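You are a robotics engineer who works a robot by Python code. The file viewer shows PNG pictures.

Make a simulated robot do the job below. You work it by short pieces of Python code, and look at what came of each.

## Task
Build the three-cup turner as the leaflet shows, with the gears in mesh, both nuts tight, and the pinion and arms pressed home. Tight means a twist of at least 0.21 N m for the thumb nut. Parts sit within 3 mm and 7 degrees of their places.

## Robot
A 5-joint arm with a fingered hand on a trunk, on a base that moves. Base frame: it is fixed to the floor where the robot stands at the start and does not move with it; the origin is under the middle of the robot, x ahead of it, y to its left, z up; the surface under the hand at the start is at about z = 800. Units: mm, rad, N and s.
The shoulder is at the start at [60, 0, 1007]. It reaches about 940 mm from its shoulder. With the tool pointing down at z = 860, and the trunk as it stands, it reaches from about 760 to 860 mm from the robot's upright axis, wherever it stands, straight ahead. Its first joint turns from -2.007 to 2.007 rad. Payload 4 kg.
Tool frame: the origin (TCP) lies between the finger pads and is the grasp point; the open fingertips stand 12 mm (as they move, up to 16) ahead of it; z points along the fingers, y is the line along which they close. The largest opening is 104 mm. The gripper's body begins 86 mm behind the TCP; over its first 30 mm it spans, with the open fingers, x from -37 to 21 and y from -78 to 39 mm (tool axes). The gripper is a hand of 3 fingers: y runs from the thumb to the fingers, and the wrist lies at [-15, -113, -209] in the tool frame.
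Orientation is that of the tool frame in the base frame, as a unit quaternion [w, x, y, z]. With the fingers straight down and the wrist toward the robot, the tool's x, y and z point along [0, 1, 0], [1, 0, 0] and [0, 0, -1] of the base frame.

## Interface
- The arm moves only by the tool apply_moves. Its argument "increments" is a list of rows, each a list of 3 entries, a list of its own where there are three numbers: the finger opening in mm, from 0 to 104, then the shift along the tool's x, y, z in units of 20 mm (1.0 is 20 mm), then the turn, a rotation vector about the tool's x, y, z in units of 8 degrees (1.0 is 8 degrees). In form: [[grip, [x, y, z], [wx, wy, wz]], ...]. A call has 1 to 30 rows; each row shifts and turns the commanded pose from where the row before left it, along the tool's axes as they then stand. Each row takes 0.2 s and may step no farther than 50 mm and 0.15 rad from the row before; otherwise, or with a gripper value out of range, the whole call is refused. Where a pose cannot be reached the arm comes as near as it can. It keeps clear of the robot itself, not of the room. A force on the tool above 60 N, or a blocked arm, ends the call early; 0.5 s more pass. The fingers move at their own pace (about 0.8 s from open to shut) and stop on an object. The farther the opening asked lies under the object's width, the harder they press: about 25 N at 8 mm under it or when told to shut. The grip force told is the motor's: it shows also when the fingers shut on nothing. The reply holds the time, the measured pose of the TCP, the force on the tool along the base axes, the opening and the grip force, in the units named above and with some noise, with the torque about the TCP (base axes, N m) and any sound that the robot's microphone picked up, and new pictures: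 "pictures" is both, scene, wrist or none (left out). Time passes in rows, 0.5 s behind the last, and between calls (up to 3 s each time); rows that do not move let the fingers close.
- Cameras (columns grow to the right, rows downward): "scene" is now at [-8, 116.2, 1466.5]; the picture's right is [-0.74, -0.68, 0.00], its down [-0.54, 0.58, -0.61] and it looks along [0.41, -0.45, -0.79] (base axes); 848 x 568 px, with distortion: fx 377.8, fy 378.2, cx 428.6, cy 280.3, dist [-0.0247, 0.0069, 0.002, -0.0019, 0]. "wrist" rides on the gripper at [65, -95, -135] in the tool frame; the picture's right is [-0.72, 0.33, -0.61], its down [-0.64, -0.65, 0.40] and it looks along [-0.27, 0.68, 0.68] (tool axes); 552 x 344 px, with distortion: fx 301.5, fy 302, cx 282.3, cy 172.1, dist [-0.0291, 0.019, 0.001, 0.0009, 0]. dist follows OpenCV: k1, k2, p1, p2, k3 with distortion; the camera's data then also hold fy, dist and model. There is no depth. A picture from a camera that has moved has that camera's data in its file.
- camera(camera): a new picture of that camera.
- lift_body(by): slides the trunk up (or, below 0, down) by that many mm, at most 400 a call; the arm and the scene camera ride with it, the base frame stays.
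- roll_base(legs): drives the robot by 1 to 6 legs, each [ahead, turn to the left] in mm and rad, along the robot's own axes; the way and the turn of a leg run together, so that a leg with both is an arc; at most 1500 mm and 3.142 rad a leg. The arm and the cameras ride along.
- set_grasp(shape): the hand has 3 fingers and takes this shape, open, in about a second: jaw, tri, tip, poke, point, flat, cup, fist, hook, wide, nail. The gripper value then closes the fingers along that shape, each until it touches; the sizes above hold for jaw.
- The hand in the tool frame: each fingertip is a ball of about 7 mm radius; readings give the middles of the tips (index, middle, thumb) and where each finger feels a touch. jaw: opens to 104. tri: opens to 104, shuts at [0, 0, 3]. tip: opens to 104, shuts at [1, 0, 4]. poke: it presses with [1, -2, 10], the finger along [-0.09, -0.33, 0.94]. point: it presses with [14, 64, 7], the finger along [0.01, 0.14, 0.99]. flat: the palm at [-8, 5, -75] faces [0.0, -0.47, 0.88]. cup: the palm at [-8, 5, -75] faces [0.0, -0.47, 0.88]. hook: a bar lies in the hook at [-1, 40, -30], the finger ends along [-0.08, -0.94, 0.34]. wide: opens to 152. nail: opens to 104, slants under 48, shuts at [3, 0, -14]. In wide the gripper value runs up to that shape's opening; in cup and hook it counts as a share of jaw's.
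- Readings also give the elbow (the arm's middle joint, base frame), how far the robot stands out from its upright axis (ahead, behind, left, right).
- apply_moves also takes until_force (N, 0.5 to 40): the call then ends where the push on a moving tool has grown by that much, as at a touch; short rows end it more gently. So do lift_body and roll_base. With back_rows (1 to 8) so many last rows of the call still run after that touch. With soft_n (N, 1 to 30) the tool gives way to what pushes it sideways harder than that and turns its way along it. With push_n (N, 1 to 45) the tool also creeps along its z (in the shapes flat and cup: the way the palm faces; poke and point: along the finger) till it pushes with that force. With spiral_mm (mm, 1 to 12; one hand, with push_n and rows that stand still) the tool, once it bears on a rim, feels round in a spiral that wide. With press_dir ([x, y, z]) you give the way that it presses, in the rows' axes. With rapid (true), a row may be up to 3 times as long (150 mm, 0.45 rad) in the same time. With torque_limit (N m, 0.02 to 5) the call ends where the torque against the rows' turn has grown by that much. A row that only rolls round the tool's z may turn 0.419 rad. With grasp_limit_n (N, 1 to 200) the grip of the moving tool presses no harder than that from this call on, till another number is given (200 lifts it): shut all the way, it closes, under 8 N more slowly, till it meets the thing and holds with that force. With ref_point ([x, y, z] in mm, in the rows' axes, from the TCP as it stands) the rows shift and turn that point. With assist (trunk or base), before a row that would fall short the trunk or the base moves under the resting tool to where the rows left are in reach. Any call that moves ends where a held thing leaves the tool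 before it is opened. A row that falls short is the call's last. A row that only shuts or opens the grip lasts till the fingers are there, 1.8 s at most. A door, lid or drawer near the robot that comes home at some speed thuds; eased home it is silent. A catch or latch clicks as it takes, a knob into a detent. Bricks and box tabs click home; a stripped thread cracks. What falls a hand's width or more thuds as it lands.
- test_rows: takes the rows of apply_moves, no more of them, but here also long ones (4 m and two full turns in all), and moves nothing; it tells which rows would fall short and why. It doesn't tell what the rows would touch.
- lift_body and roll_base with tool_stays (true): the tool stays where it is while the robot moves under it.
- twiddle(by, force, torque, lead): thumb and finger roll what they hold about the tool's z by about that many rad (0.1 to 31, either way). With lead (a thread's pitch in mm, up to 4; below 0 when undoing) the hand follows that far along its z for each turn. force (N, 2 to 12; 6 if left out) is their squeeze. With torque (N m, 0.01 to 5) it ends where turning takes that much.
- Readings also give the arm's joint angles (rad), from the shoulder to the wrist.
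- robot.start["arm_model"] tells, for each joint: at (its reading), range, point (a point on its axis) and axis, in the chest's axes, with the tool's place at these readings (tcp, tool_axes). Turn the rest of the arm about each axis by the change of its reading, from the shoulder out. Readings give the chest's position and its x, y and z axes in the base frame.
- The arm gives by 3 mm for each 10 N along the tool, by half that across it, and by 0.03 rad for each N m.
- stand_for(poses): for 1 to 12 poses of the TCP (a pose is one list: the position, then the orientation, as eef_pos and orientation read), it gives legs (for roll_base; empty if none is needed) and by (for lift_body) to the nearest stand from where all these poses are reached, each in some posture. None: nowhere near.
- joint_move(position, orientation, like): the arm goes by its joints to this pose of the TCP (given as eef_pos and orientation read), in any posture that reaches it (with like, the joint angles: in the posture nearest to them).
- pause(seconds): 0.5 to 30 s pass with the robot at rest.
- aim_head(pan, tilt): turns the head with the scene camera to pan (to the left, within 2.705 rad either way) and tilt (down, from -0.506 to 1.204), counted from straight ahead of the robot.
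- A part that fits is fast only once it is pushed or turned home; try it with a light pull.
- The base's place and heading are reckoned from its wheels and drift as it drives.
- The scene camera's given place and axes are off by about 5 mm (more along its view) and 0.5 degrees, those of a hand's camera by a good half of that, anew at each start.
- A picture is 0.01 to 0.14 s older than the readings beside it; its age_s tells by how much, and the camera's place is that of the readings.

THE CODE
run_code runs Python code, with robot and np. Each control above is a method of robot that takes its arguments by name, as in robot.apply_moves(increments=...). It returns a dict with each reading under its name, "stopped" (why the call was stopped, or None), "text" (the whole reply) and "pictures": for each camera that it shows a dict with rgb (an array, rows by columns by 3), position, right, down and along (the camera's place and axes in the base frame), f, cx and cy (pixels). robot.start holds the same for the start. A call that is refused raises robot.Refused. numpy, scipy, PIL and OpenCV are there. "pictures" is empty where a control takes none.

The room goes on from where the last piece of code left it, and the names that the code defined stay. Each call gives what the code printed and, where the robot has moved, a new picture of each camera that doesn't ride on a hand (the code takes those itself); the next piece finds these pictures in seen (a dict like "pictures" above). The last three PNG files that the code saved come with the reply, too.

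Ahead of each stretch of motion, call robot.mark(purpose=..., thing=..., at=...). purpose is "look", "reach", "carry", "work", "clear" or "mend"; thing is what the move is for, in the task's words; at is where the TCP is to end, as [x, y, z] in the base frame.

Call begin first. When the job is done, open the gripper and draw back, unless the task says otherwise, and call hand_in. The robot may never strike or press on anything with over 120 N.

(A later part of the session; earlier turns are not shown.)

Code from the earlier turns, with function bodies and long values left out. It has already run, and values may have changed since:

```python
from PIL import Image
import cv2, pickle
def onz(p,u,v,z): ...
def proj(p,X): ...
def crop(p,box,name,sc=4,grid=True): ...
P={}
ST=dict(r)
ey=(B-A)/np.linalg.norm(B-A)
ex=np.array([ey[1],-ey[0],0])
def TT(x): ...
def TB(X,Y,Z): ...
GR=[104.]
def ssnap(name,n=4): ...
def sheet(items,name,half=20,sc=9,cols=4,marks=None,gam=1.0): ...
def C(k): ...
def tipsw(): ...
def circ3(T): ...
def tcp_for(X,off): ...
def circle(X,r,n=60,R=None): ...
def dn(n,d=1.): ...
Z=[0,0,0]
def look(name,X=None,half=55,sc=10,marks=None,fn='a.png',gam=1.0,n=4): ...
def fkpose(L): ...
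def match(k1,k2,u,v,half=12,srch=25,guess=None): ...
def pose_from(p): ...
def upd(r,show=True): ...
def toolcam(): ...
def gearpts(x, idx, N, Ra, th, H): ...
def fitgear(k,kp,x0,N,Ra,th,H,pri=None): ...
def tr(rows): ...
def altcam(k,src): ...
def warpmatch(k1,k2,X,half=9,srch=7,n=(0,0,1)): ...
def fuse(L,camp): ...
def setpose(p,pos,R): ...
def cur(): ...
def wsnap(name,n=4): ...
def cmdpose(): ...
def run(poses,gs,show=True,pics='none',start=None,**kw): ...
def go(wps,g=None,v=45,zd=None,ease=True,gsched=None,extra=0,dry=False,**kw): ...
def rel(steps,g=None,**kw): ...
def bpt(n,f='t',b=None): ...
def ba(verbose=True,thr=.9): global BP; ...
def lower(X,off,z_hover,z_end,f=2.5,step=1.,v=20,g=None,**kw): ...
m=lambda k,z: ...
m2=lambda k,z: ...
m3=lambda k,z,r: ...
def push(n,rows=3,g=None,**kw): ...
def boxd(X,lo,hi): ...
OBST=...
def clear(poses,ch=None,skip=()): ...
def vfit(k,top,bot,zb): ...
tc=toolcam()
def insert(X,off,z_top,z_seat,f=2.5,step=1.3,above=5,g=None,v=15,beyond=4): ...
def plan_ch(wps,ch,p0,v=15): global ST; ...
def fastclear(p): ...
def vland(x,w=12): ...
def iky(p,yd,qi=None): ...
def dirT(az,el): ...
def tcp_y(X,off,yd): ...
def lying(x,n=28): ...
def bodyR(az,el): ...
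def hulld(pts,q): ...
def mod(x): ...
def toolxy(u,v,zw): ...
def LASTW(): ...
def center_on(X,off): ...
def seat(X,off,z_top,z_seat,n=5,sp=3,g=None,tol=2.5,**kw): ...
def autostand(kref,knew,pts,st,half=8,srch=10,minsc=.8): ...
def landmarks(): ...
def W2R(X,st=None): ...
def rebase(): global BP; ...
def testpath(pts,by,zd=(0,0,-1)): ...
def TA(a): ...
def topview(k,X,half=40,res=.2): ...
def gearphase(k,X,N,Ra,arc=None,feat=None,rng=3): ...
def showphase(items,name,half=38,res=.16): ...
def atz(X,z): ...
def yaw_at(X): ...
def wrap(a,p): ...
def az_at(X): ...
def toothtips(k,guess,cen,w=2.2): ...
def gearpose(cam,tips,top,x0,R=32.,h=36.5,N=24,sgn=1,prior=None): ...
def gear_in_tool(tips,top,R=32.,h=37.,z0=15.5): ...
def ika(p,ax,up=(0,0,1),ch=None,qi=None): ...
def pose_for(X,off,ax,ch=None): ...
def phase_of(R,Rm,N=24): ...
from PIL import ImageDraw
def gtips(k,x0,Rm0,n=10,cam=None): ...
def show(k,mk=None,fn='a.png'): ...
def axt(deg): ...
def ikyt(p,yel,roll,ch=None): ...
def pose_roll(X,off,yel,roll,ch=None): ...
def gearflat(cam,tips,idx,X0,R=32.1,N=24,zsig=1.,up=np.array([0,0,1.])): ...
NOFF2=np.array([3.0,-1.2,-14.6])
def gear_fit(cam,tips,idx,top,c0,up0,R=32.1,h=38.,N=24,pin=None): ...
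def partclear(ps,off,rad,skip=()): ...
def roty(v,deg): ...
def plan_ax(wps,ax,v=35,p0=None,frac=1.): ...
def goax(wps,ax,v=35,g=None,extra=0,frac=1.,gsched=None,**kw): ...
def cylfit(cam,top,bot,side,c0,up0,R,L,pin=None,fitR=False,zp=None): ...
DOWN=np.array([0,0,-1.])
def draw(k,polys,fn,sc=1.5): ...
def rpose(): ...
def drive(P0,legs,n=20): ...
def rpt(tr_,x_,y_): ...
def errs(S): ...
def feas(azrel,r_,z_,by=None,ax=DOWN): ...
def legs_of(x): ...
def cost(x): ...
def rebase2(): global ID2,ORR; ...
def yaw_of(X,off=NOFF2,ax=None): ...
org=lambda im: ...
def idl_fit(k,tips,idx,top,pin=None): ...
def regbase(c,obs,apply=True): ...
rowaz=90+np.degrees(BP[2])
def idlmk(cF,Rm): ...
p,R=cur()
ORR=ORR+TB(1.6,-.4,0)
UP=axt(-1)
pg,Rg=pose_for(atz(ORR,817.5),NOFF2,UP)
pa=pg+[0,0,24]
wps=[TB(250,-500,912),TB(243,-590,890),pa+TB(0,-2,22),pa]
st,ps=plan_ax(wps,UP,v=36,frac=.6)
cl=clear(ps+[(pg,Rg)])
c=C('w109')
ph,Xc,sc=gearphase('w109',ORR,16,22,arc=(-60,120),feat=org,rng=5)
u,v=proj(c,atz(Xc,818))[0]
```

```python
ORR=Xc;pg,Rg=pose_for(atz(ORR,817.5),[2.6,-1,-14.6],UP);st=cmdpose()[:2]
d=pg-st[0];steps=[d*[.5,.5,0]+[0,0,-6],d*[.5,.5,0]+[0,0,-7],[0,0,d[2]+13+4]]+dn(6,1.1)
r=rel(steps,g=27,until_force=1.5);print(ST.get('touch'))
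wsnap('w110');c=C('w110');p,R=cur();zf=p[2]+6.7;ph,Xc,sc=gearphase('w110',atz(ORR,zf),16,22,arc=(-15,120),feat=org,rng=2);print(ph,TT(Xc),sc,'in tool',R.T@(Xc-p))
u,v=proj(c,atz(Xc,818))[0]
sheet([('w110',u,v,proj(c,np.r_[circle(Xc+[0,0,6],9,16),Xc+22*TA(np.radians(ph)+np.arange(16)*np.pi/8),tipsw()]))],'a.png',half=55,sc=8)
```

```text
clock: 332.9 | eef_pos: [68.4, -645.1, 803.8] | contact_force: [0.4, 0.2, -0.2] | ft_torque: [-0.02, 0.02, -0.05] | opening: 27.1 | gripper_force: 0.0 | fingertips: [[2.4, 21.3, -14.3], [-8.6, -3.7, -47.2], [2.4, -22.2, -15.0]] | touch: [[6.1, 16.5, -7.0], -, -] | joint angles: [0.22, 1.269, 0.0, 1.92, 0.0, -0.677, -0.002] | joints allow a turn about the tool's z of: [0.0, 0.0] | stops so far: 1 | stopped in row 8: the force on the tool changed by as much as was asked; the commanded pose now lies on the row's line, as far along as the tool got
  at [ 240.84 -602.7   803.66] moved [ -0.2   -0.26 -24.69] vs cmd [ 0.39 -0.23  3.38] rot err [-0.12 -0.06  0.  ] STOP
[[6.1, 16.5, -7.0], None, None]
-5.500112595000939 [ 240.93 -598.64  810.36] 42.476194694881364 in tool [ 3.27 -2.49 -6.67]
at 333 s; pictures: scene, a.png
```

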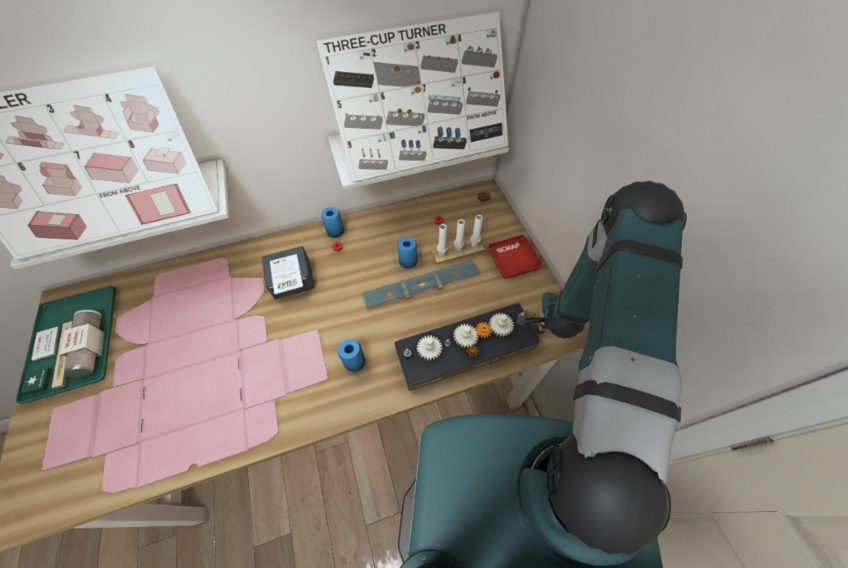

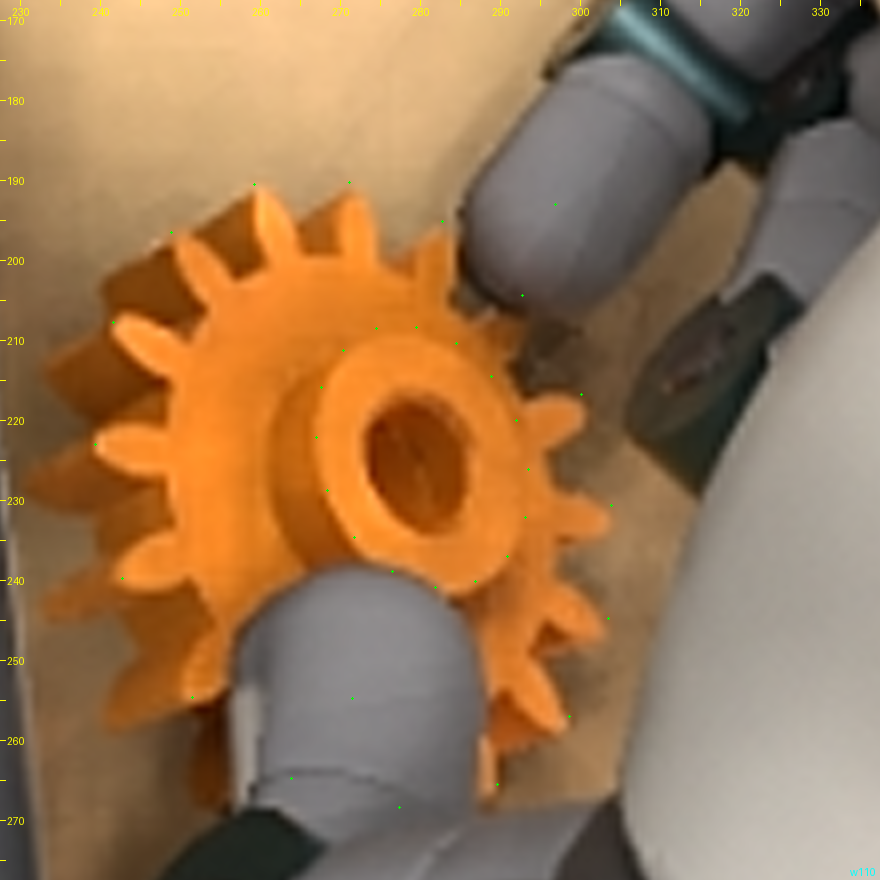

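```python
r=push(3,rows=4,g=0,grasp_limit_n=5);print(ST.get('touch'))
wsnap('w111');sheet([('w111',280,225)],'a.png',half=55,sc=7)
if ST['gripper_force']>4.2 and 8<ST['opening']<19:
    robot.mark(purpose='carry',thing='idler',at=bpt('iL',850).tolist())
    r=rel([[0,0,3],[0,0,6],[0,0,6],[0,0,2],Z]);print(ST.get('touch'))
    wsnap('w112');sheet([('w111',270,222),('w112',270,222)],'a.png',half=42,sc=9)
```

```text
clock: 335.3 | eef_pos: [67.9, -645.0, 804.0] | contact_force: [-0.4, 1.1, 3.3] | mean force: [-0.47, 0.33, 3.93] | ft_torque: [0.04, 0.0, 0.02] | opening: 11.3 | gripper_force: 4.8 | fingertips: [[3.4, 11.3, -13.4], [-9.2, -2.6, -56.0], [2.9, -15.0, -15.7]] | touch: [[5.2, 7.6, -10.0], -, [4.6, -11.0, -11.3]] | joint angles: [0.222, 1.267, 0.0, 1.922, 0.0, -0.677, -0.002] | joints allow a turn about the tool's z of: [0.0, 0.0] | stops so far: 1
  at [ 240.23 -602.94  804.19] moved [-0.62 -0.24  0.52]
[[5.2, 7.6, -10.0], None, [4.6, -11.0, -11.3]]
clock: 336.4 | eef_pos: [65.6, -646.2, 820.3] | contact_force: [0.0, -0.4, 0.4] | ft_torque: [0.02, -0.01, -0.02] | opening: 10.7 | gripper_force: 4.5 | fingertips: [[3.4, 11.3, -13.4], [-9.2, -2.6, -56.0], [2.9, -15.0, -15.7]] | touch: [[4.8, 7.1, -7.7], -, [4.5, -9.8, -9.9]] | joint angles: [0.223, 1.22, 0.0, 1.958, 0.0, -0.667, -0.003] | joints allow a turn about the tool's z of: [0.0, 0.0] | stops so far: 1
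  at [ 239.97 -604.01  820.13] moved [-0.25 -1.08 15.94] vs cmd [-0.27 -1.23  0.41] rot err [-0.14 -0.11 -0.01] 
[[4.8, 7.1, -7.7], None, [4.5, -9.8, -9.9]]
at 336 s; pictures: scene, a.png
```

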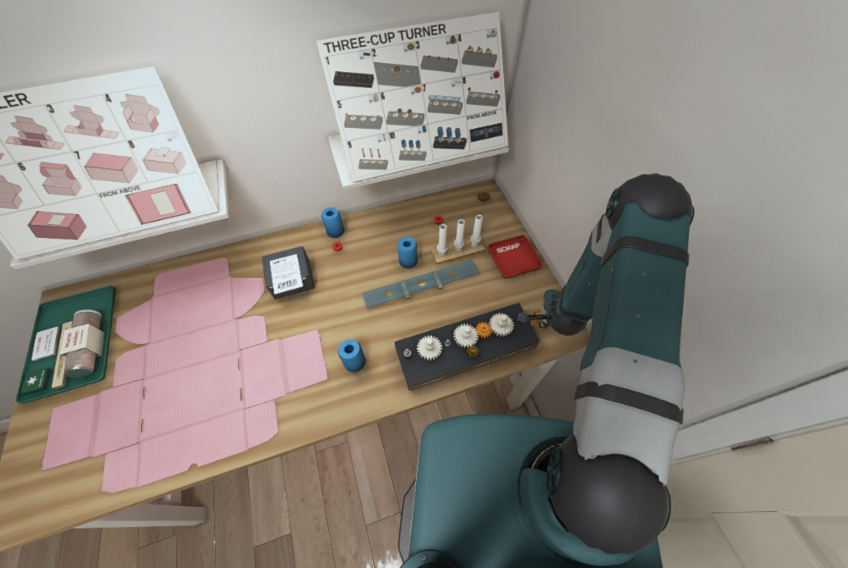

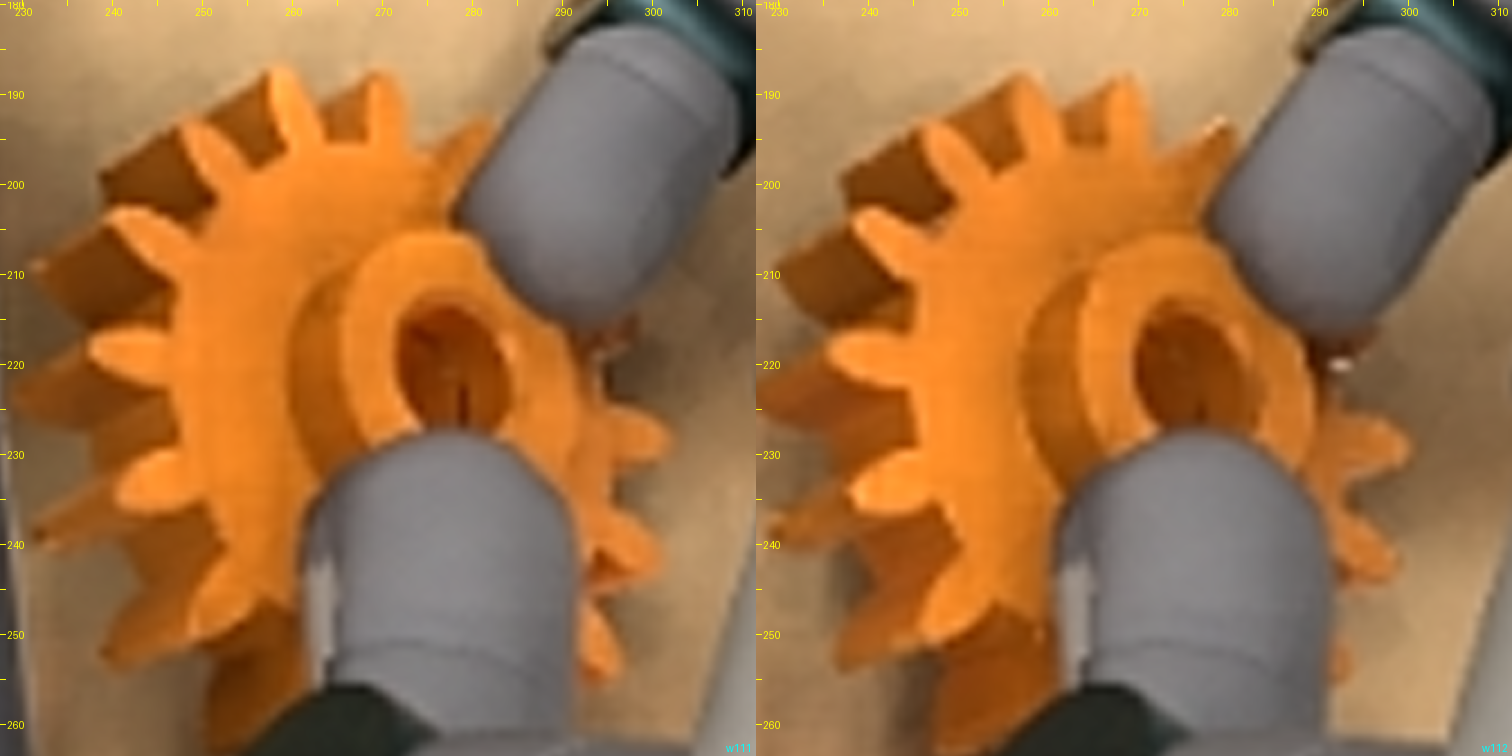

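```python
tI=[(280.3,193.5),(268.3,187.8),(256.7,187.5),(246.2,193.3),(238.5,203.7),(235.7,218.3),(238.3,235),(246,250.3),(300.2,229.2),(299,243),(293,254.5)]
cF,Rm,e=idl_fit('w112',tI,[0,1,2,3,4,5,6,7,-3,-4,-5],(276.6,222));print(cF,np.degrees(Rm[:2,2]),e)
AX=Rm[:,2];OFF=cF-10*AX
c=C('w108');phM=gearphase('w108',bpt('aM',858),24,32.1,arc=(15,165),rng=2)[0];phL,XL,sc=gearphase('w108',bpt('aL',858),24,32.1,arc=(-135,-30),rng=2);print('gM',phM,'gL',phL,TT(XL-bpt('aL',858)))
need=wrap(rowaz-1.5*wrap((phM+phL)/2-rowaz,15)+11.25,22.5);print('need',need)
for dy in (-3,-1.5,0,1.5,3):
    p1,R1=pose_for(bpt('iL',865),OFF,roty(AX,dy));print(dy,wrap(phase_of(R1,Rm,16)-need,22.5))
```

```text
[ 5.25 -1.14 -4.42] [-1.01 -1.9 ] 0.2728788497184093
gM 2.042346186071688 gL 2.9882471364512617 [-1.08 -1.01  0.  ]
need 6.849991908931102
-3 -4.051840788002041
-1.5 -1.6531858185826422
0 0.7494270712508033
1.5 3.147573935770396
3 5.532864519155673
at 336 s; pictures: none, as the robot has not moved
```

```python
p1,R1=pose_for(bpt('iL',866),OFF,AX);st=cmdpose()[:2]
wps=[st[0]+TB(8,-2,22),TB(285,-598,866),TB(335,-520,880),TB(335,-380,882),p1+TB(35,-3,5),p1]
st,ps=plan_ax(wps,AX,v=28,frac=.6);cl=clear(ps);pc=partclear(ps,OFF,22);print(len(ps),cl,pc)
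if min(v[0] for v in cl.values())>=5 and min(v[0] for v in pc.values())>=6:
    r=goax(wps,AX,v=28,frac=.6,extra=1);print(ST.get('touch'))
    wsnap('w113');sheet([('w113',262,222,proj(tc,idlmk(cF,Rm)))],'a.png',half=50,sc=9)
    show('w113',[bpt(n) for n in ('iL','iR','sL')]+[bpt('aL',896),bpt('aM',896),bpt('m',864.8)],fn='b.png');p,R=cur();print(TT(p+R@OFF),TT(bpt('iL')))
```

```text
17 {'base': (14, 3, [244.0, -604.0, 833.0]), 'sR': (12, 3, [302.0, -579.0, 873.0]), 'gRd': (38, 3, [330.0, -533.0, 879.0]), 'gR': (38, 3, [339.0, -507.0, 880.0]), 'gM': (16, 3, [316.0, -351.0, 880.0]), 'gMh': (24, 3, [316.0, -351.0, 880.0]), 'gMd': (24, 0, [247.0, -327.0, 872.0]), 'gLd': (28, 0, [247.0, -327.0, 872.0]), 'gL': (38, 3, [269.0, -328.0, 875.0]), 'gLh': (37, 1, [254.0, -327.0, 873.0])} {'base': (19, [286.0, -594.0, 860.0]), 'gMd': (8, [246.0, -322.0, 866.0]), 'gLd': (8, [246.0, -322.0, 866.0]), 'gMh': (18, [253.0, -322.0, 867.0]), 'gM': (21, [253.0, -322.0, 867.0]), 'gL': (22, [253.0, -322.0, 867.0]), 'gLh': (19, [253.0, -322.0, 867.0])}
clock: 340.2 | eef_pos: [149.2, -381.3, 871.8] | contact_force: [-0.2, 1.2, 0.6] | ft_torque: [-0.03, -0.02, -0.04] | opening: 10.7 | gripper_force: 5.2 | fingertips: [[3.7, 11.2, -12.8], [-9.2, -2.6, -56.0], [2.8, -15.3, -13.2]] | touch: [[6.2, 7.3, -8.1], -, [6.0, -11.1, -8.1]] | joint angles: [-0.407, 1.056, 0.0, 2.29, 0.0, -0.82, -0.031] | joints allow a turn about the tool's z of: [0.0, 0.0] | stops so far: 1
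  at [ 246.27 -327.53  872.41] moved [  6.3  276.48  52.28] vs cmd [-1.06 -0.41  0.77] rot err [-0.14 -0.05  0.04] 
[[6.2, 7.3, -8.1], None, [6.0, -11.1, -8.1]]
[ 245.28 -322.21  866.76] [ 246.32 -321.8   861.45]
at 340 s; pictures: scene, a.png, b.png
```

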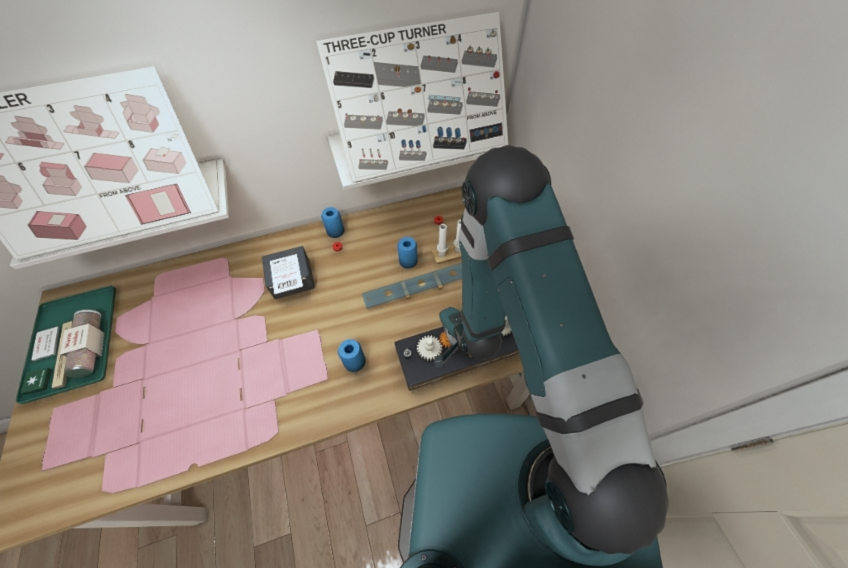

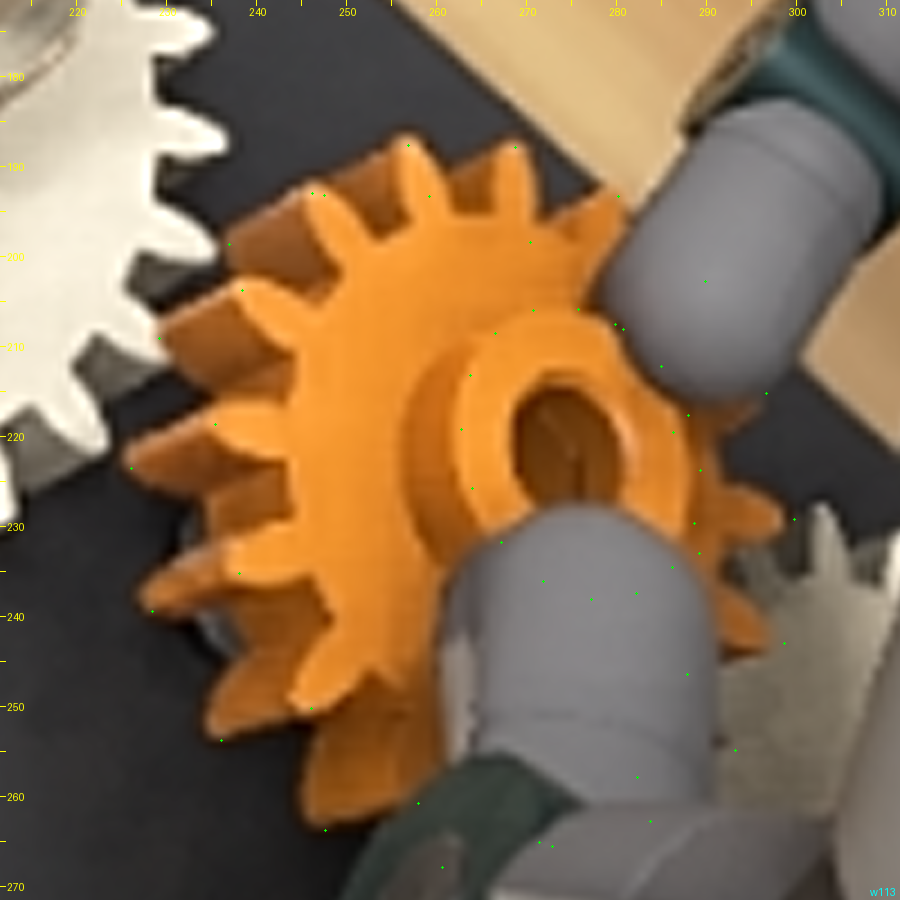

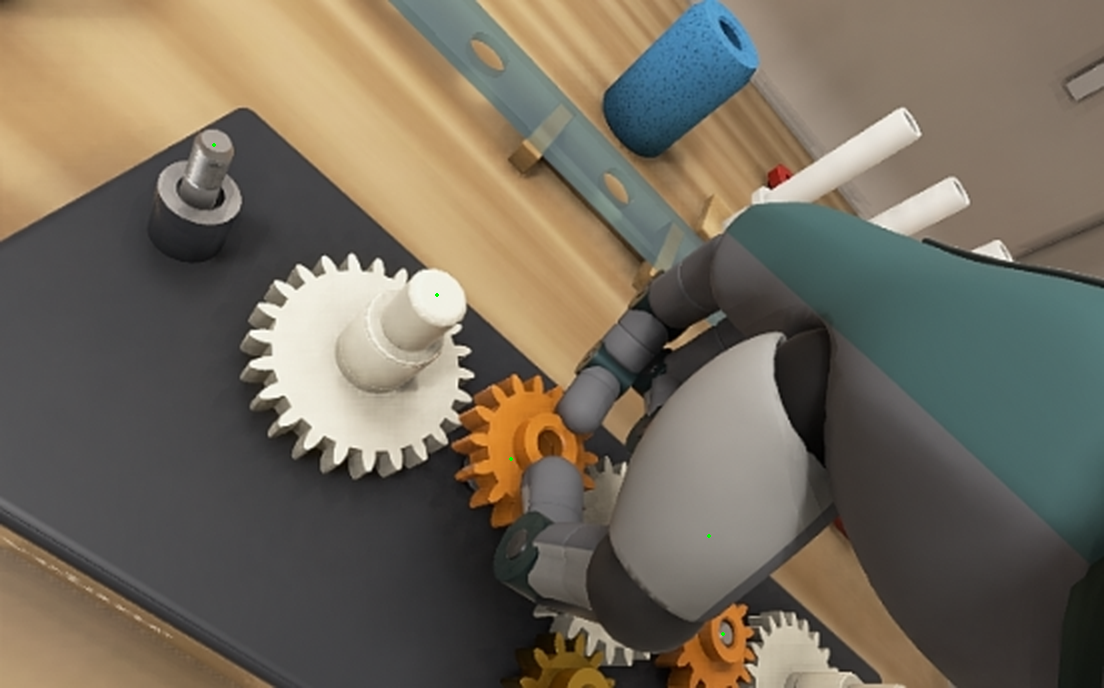

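```python
c=C('w113')
tI=[(279.5,192.3),(268.5,187.2),(256.7,186.5),(246,191.8),(238.3,202.7),(235.3,217.5),(236.7,234),(244,249.7),(298.7,229),(296.7,243.2)]
for pin in (None,[5.5,-1.6,-8.1]):
    cF,Rm,e=idl_fit('w113',tI,[0,1,2,3,4,5,6,7,-3,-4],(275.5,221.7),pin=pin);print(cF,np.degrees(Rm[:2,2]),e)
AX=Rm[:,2];OFF=cF-10*AX
phL,XL,sc=gearphase('w113',bpt('aL',858),24,32.1,arc=(45,225),rng=3);print('gL',phL,TT(XL-bpt('aL',858)),sc)
x_=regbase(c,[('sL','t',(107,71.5)),('aL',895,(219,148.5)),('aL',858,proj(c,XL)[0]),('iR',862,(362.5,315.5))],apply=False)
p,R=cur();print('bottom',TT(p+R@OFF),'axis',TT(R@AX),TT(bpt('iL')),wrap(phase_of(R,Rm,16)-need,22.5))
for dz in (0,1.2,2.3): print(dz,TT(onz(c,*proj(c,XL)[0],858+dz)-bpt('aL',858+dz)))
```

```text
[ 6.04 -1.35 -4.38] [-3.2  -3.06] 0.2708933452711063
[ 6.02 -1.32 -4.33] [-3.19 -3.09] 0.256186570889887
gL 2.238271821442192 [-0.92 -0.45  0.  ] 129.97645391622322
base shift [ 0.21 -0.32  4.21  0.55] [-0.   1.  -1.1 -0.3  0.9 -1.4  0.5  0.6]
bottom [ 245.31 -321.07  866.67] axis [-0.02 -0.04  1.  ] [ 246.32 -321.8   861.45] 0.3005508964438448
0 [-0.92 -0.45  0.  ]
1.2 [-1.63 -0.36  0.  ]
2.3 [-2.29 -0.28  0.  ]
at 340 s; pictures: none, as the robot has not moved
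```

```python
robot.mark(purpose='work',thing='idler',at=(p-[0,0,19]).tolist())
r=rel(dn(15,1.3),until_force=2.5);p,R=cur();print('bottom',TT(p+R@OFF),ST.get('touch'))
if (p+R@OFF)[2]>859.5:
    pd=(cur()[1].T@[0,0,-1.]).tolist();r=push(4,rows=3,spiral_mm=2,press_dir=pd);p,R=cur();print('bottom',TT(p+R@OFF),ST.get('touch'))
wsnap('w114');sheet([('w114',262,222,proj(tc,idlmk(cF,Rm)))],'a.png',half=55,sc=8)
```

```text
clock: 343.7 | eef_pos: [146.6, -382.3, 854.9] | contact_force: [0.8, -0.1, -0.1] | ft_torque: [-0.02, 0.0, -0.01] | opening: 10.8 | gripper_force: 4.3 | fingertips: [[3.7, 11.2, -12.8], [-9.2, -2.6, -56.0], [2.8, -15.3, -13.2]] | touch: [[6.1, 6.5, -8.4], -, [6.3, -9.1, -8.0]] | joint angles: [-0.407, 1.11, 0.0, 2.255, 0.0, -0.838, -0.031] | joints allow a turn about the tool's z of: [0.0, 0.0] | stops so far: 1 | stopped in row 15: the force on the tool changed by as much as was asked; the commanded pose now lies on the row's line, as far along as the tool got
  at [ 246.02 -327.53  855.48] moved [ -0.26   0.01 -16.93] vs cmd [-1.23 -0.51  3.26] rot err [-0.11 -0.04  0.06] STOP
bottom [ 245.05 -321.06  849.74] [[6.1, 6.5, -8.4], None, [6.3, -9.1, -8.0]]
at 344 s; pictures: scene, a.png
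```

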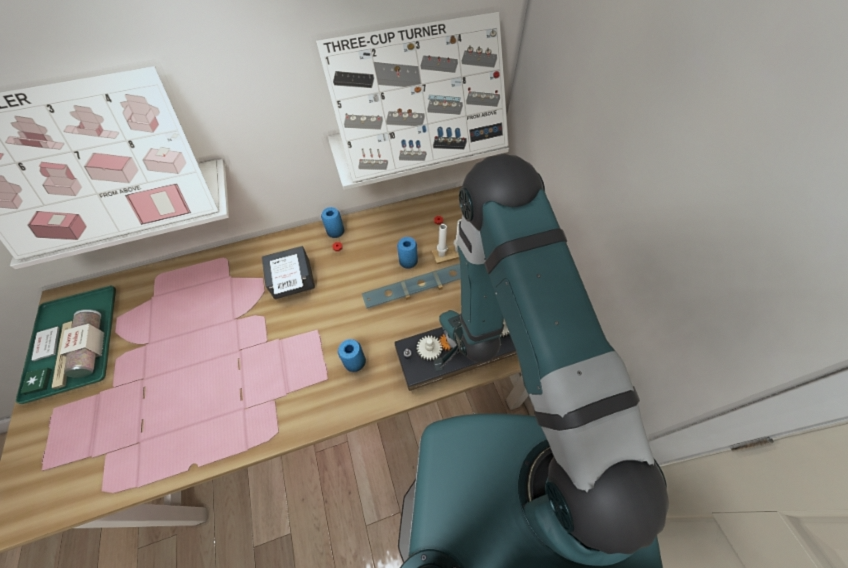

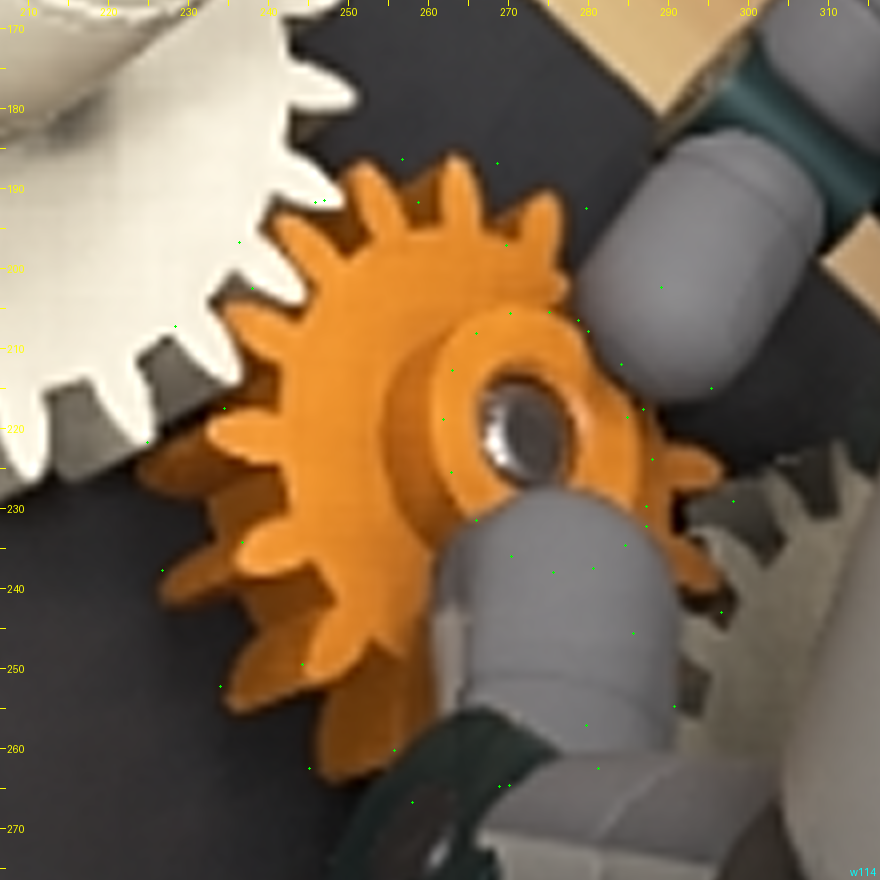

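```python
robot.mark(purpose='clear',thing='idler',at=(p+[0,0,50]).tolist())
r=rel([Z,[0,0,8],[0,0,22],[0,0,20]],g=27)
wsnap('w115');ssnap('s21');show('w115',fn='b.png');c=C('w115');u,v=proj(c,bpt('iL',858))[0];sheet([('w115',u,v)],'a.png',half=60,sc=7)
u,v=proj(C('s21'),TB(455,-320,819))[0];sheet([('s21',u,v)],'c.png',half=70,sc=8)
```

```text
clock: 345.6 | eef_pos: [147.4, -381.6, 904.6] | contact_force: [-0.3, 1.3, 0.0] | ft_torque: [0.03, 0.03, -0.01] | opening: 27.6 | gripper_force: 0.1 | fingertips: [[2.0, 21.2, -12.6], [-8.0, -4.7, -46.7], [1.9, -21.5, -15.3]] | joint angles: [-0.407, 0.942, 0.0, 2.356, 0.0, -0.771, -0.031] | joints allow a turn about the tool's z of: [0.0, 0.0] | stops so far: 1
  at [ 245.52 -327.58  905.35] moved [-0.5  -0.05 49.87] vs cmd [-1.31 -0.21 -0.44] rot err [-0.08 -0.02  0.04]
at 346 s; pictures: scene, b.png, a.png, c.png
```

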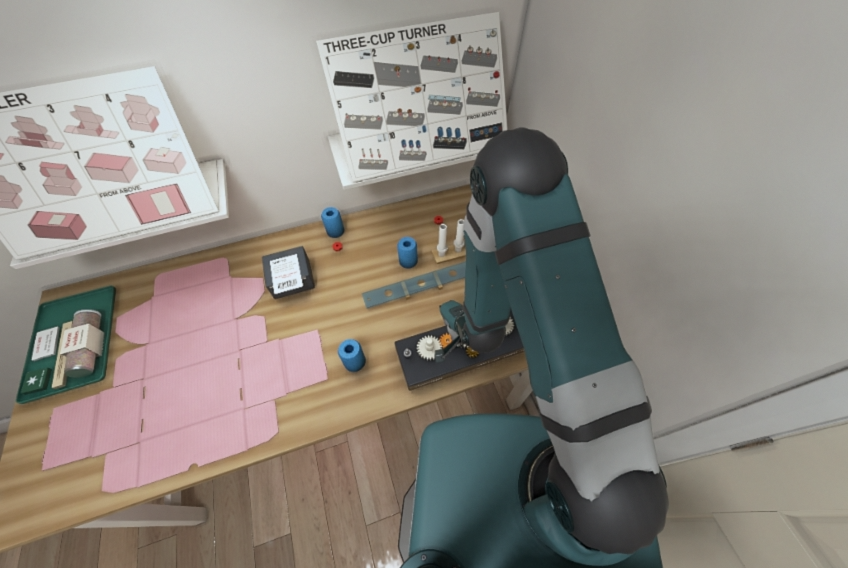

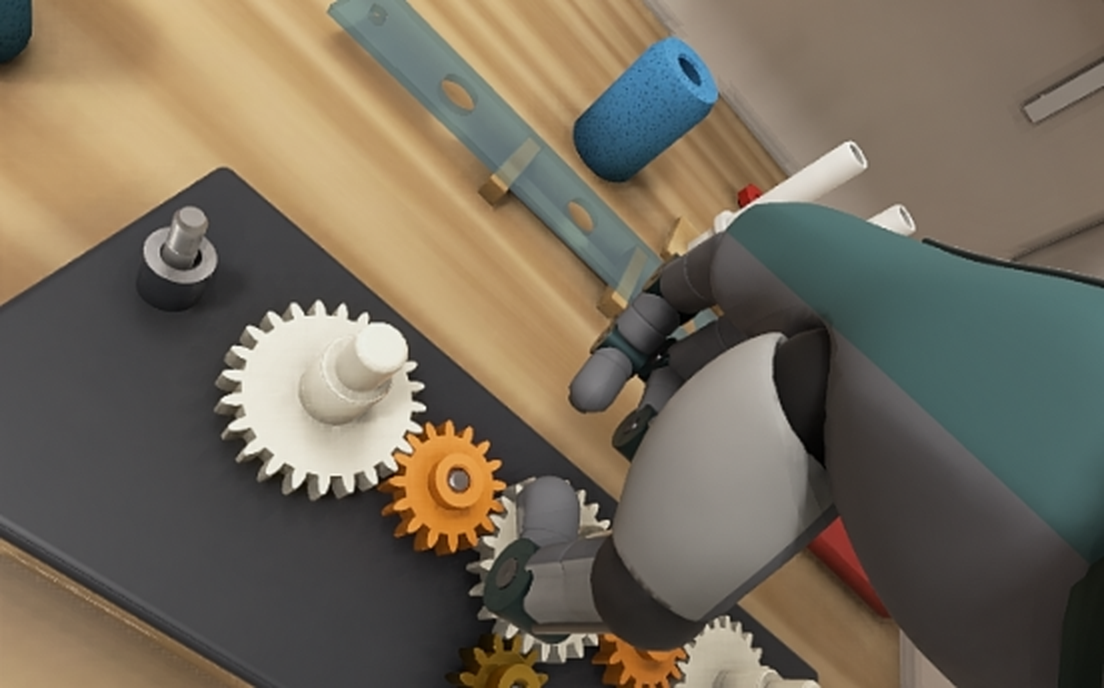

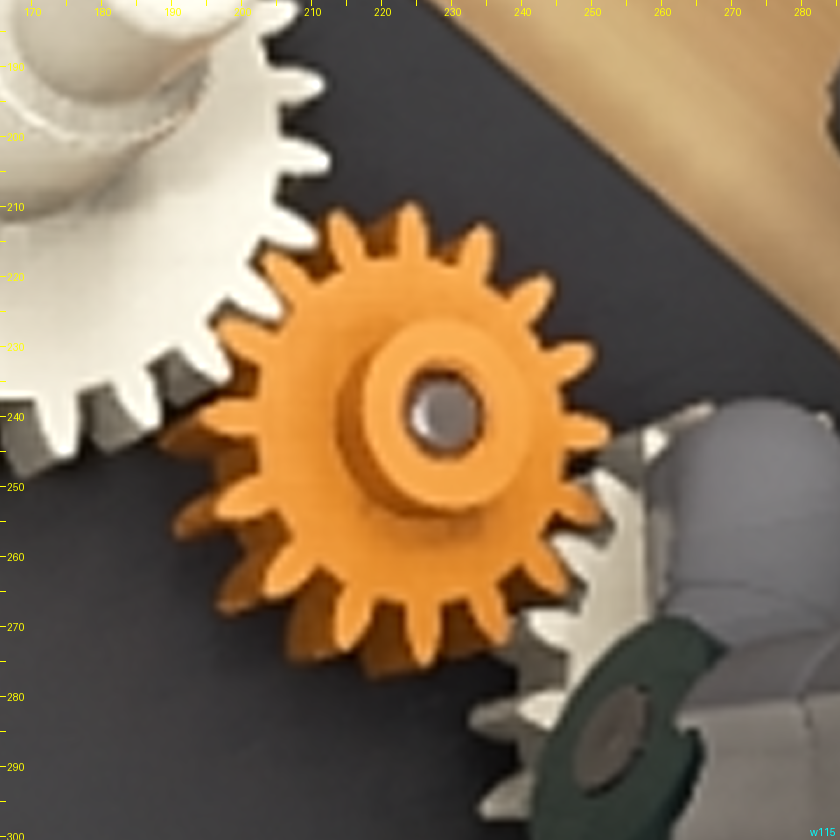

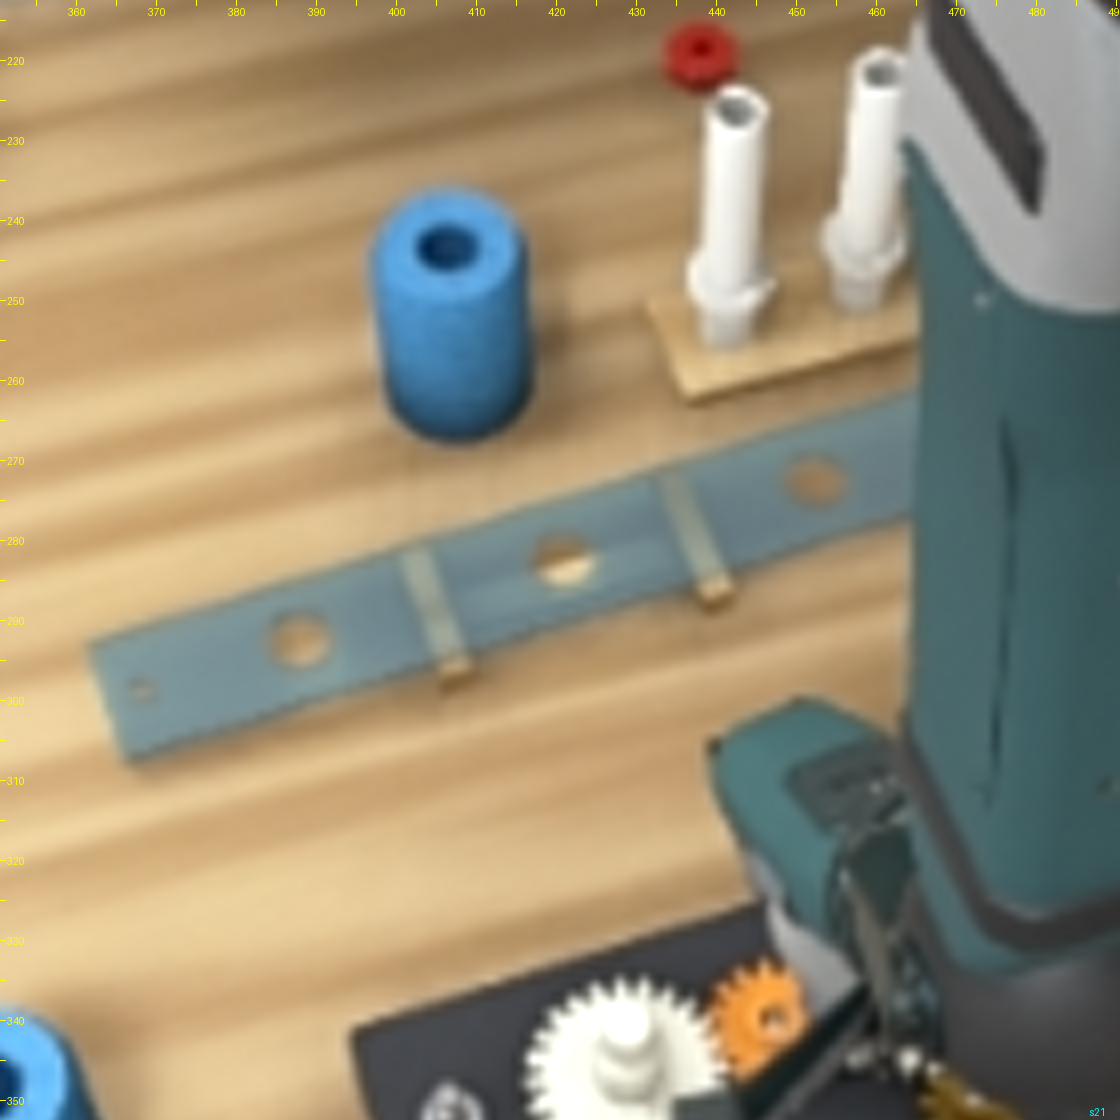

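```python
def rect(k,X,hx,hy,res=.4,z=None):
    c=C(k);gx=np.arange(-hx,hx,res);gy=np.arange(-hy,hy,res);A,B=np.meshgrid(gy,gx);pts=np.array(X)+(-B.ravel())[:,None]*ex+(-A.ravel())[:,None]*ey
    uv=proj(c,pts).astype(np.float32);return cv2.remap(P[k].get('f32',P[k]['rgb']).astype(np.float32),uv[:,0].reshape(A.shape),uv[:,1].reshape(A.shape),cv2.INTER_CUBIC)
def rects(ks,X,hx,hy,fn,res=.35,marks=None):
    ims=[]
    for k in ks:
        a=rect(k,X,hx,hy,res);im=Image.fromarray((255*(a/max(np.percentile(a,99.5),60)).clip(0,1)).astype(np.uint8));d=ImageDraw.Draw(im);X0=TT(np.array(X))
        for y_ in range(int((X0[1]-hy)//20+1)*20,int(X0[1]+hy),20): u=(X0[1]+hy-y_)/res;d.line([u,0,u,5],fill='yellow');d.text((u-10,6),str(y_),fill='yellow')
        for x_ in range(int((X0[0]-hx)//10+1)*10,int(X0[0]+hx),10): v=(X0[0]+hx-x_)/res;d.line([0,v,5,v],fill='yellow');d.text((7,v-5),str(x_),fill='yellow')
        if marks is not None:
            for m_ in marks: t=TT(m_);u=(X0[1]+hy-t[1])/res;v=(X0[0]+hx-t[0])/res;d.ellipse([u-1,v-1,u+1,v+1],fill=(0,255,0))
        d.text((im.width-35,im.height-12),k,fill='cyan');ims.append(im)
    out=Image.new('RGB',(ims[0].width,ims[0].height*len(ims)))
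    for i,im in enumerate(ims): out.paste(im,(0,i*im.height))
    out.save(fn)
rects(['w66','w67','w115','w108','s20'],TB(457,-320,819.5),40,205,'a.png',res=.33)
crop(P['w67'],(100,40,330,150),'b.png',sc=6)
```

```text
at 346 s; pictures: a.png, b.png
```

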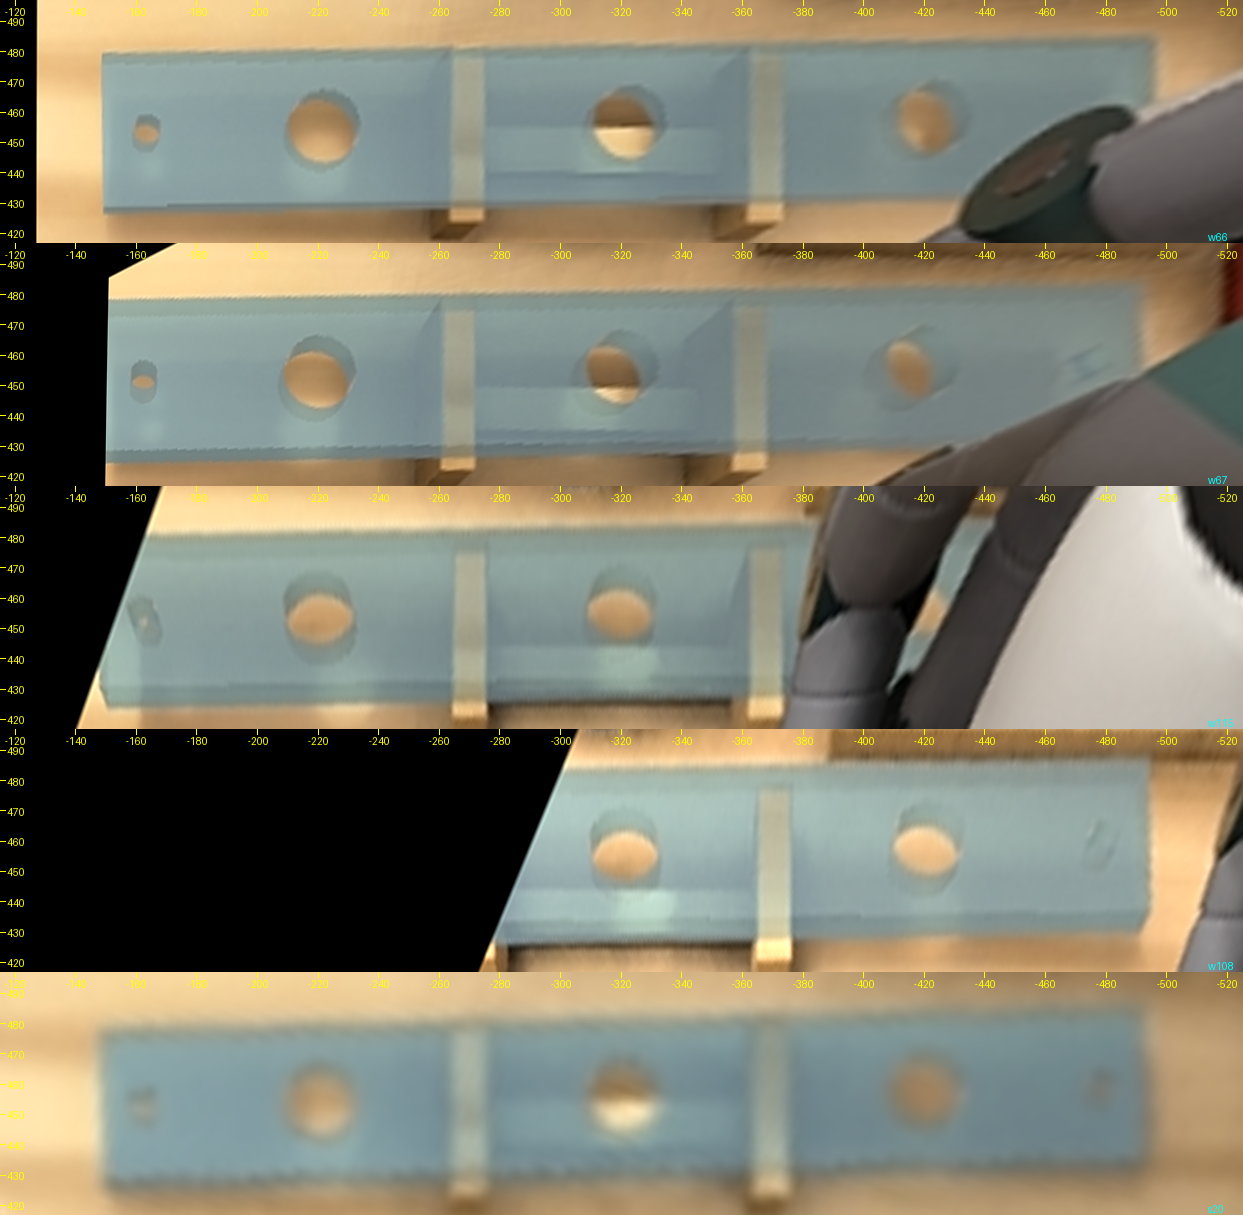

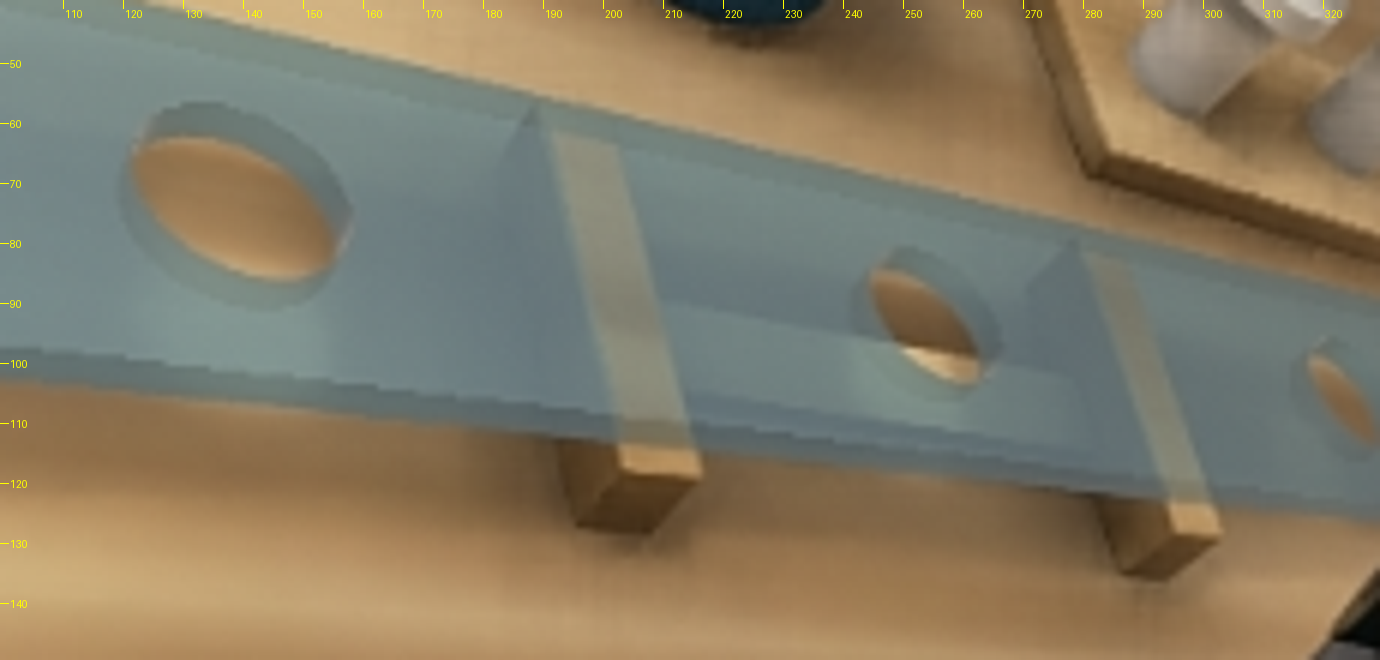

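```python
PC=TB(456.8,-320.8,819.5);pg=tcp_for(atz(PC,814),[0,-1,3.6]);pa=pg+[0,0,42];print(TT(pg))
robot.mark(purpose='reach',thing='clear plate',at=pg.tolist())
r=robot.set_grasp(shape='tri');upd(r);GR[0]=104
r=goax([TB(330,-325,905),pa+TB(-22,0,12),pa],DOWN,v=42,frac=.5,gsched=lambda i,n,p:max(66,96-7*i),extra=1)
wsnap('w116');show('w116',tipsw(),fn='b.png');rects(['w116'],PC,45,120,'a.png',res=.2,marks=[PC])
```

```text
[ 457.8  -320.81  817.6 ]
clock: 346.5 | eef_pos: [147.3, -381.5, 905.0] | contact_force: [0.1, 0.0, -0.7] | ft_torque: [0.05, 0.0, 0.02] | opening: 94.8 | gripper_force: 0.1 | fingertips: [[7.9, 55.5, 4.1], [-8.8, 53.5, 3.4], [0.7, -57.5, 0.9]] | joint angles: [-0.407, 0.942, 0.0, 2.358, 0.0, -0.77, -0.031] | stops so far: 1
clock: 349.2 | eef_pos: [353.5, -434.8, 859.1] | contact_force: [-0.3, -0.4, 0.4] | ft_torque: [0.02, 0.02, -0.03] | opening: 67.4 | gripper_force: 0.1 | fingertips: [[8.7, 40.2, 4.1], [-8.7, 40.0, 3.8], [0.2, -41.0, 3.9]] | joint angles: [-0.422, 1.206, 0.0, 1.595, 0.0, -0.304, 0.002] | joints allow a turn about the tool's z of: [0.0, 0.0] | stops so far: 1
  at [ 458.1  -321.61  860.13] moved [213.23   5.9  -45.37] vs cmd [ 0.3  -0.8   0.53] rot err [0.04 0.02 0.17]
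at 349 s; pictures: scene, b.png, a.png
```

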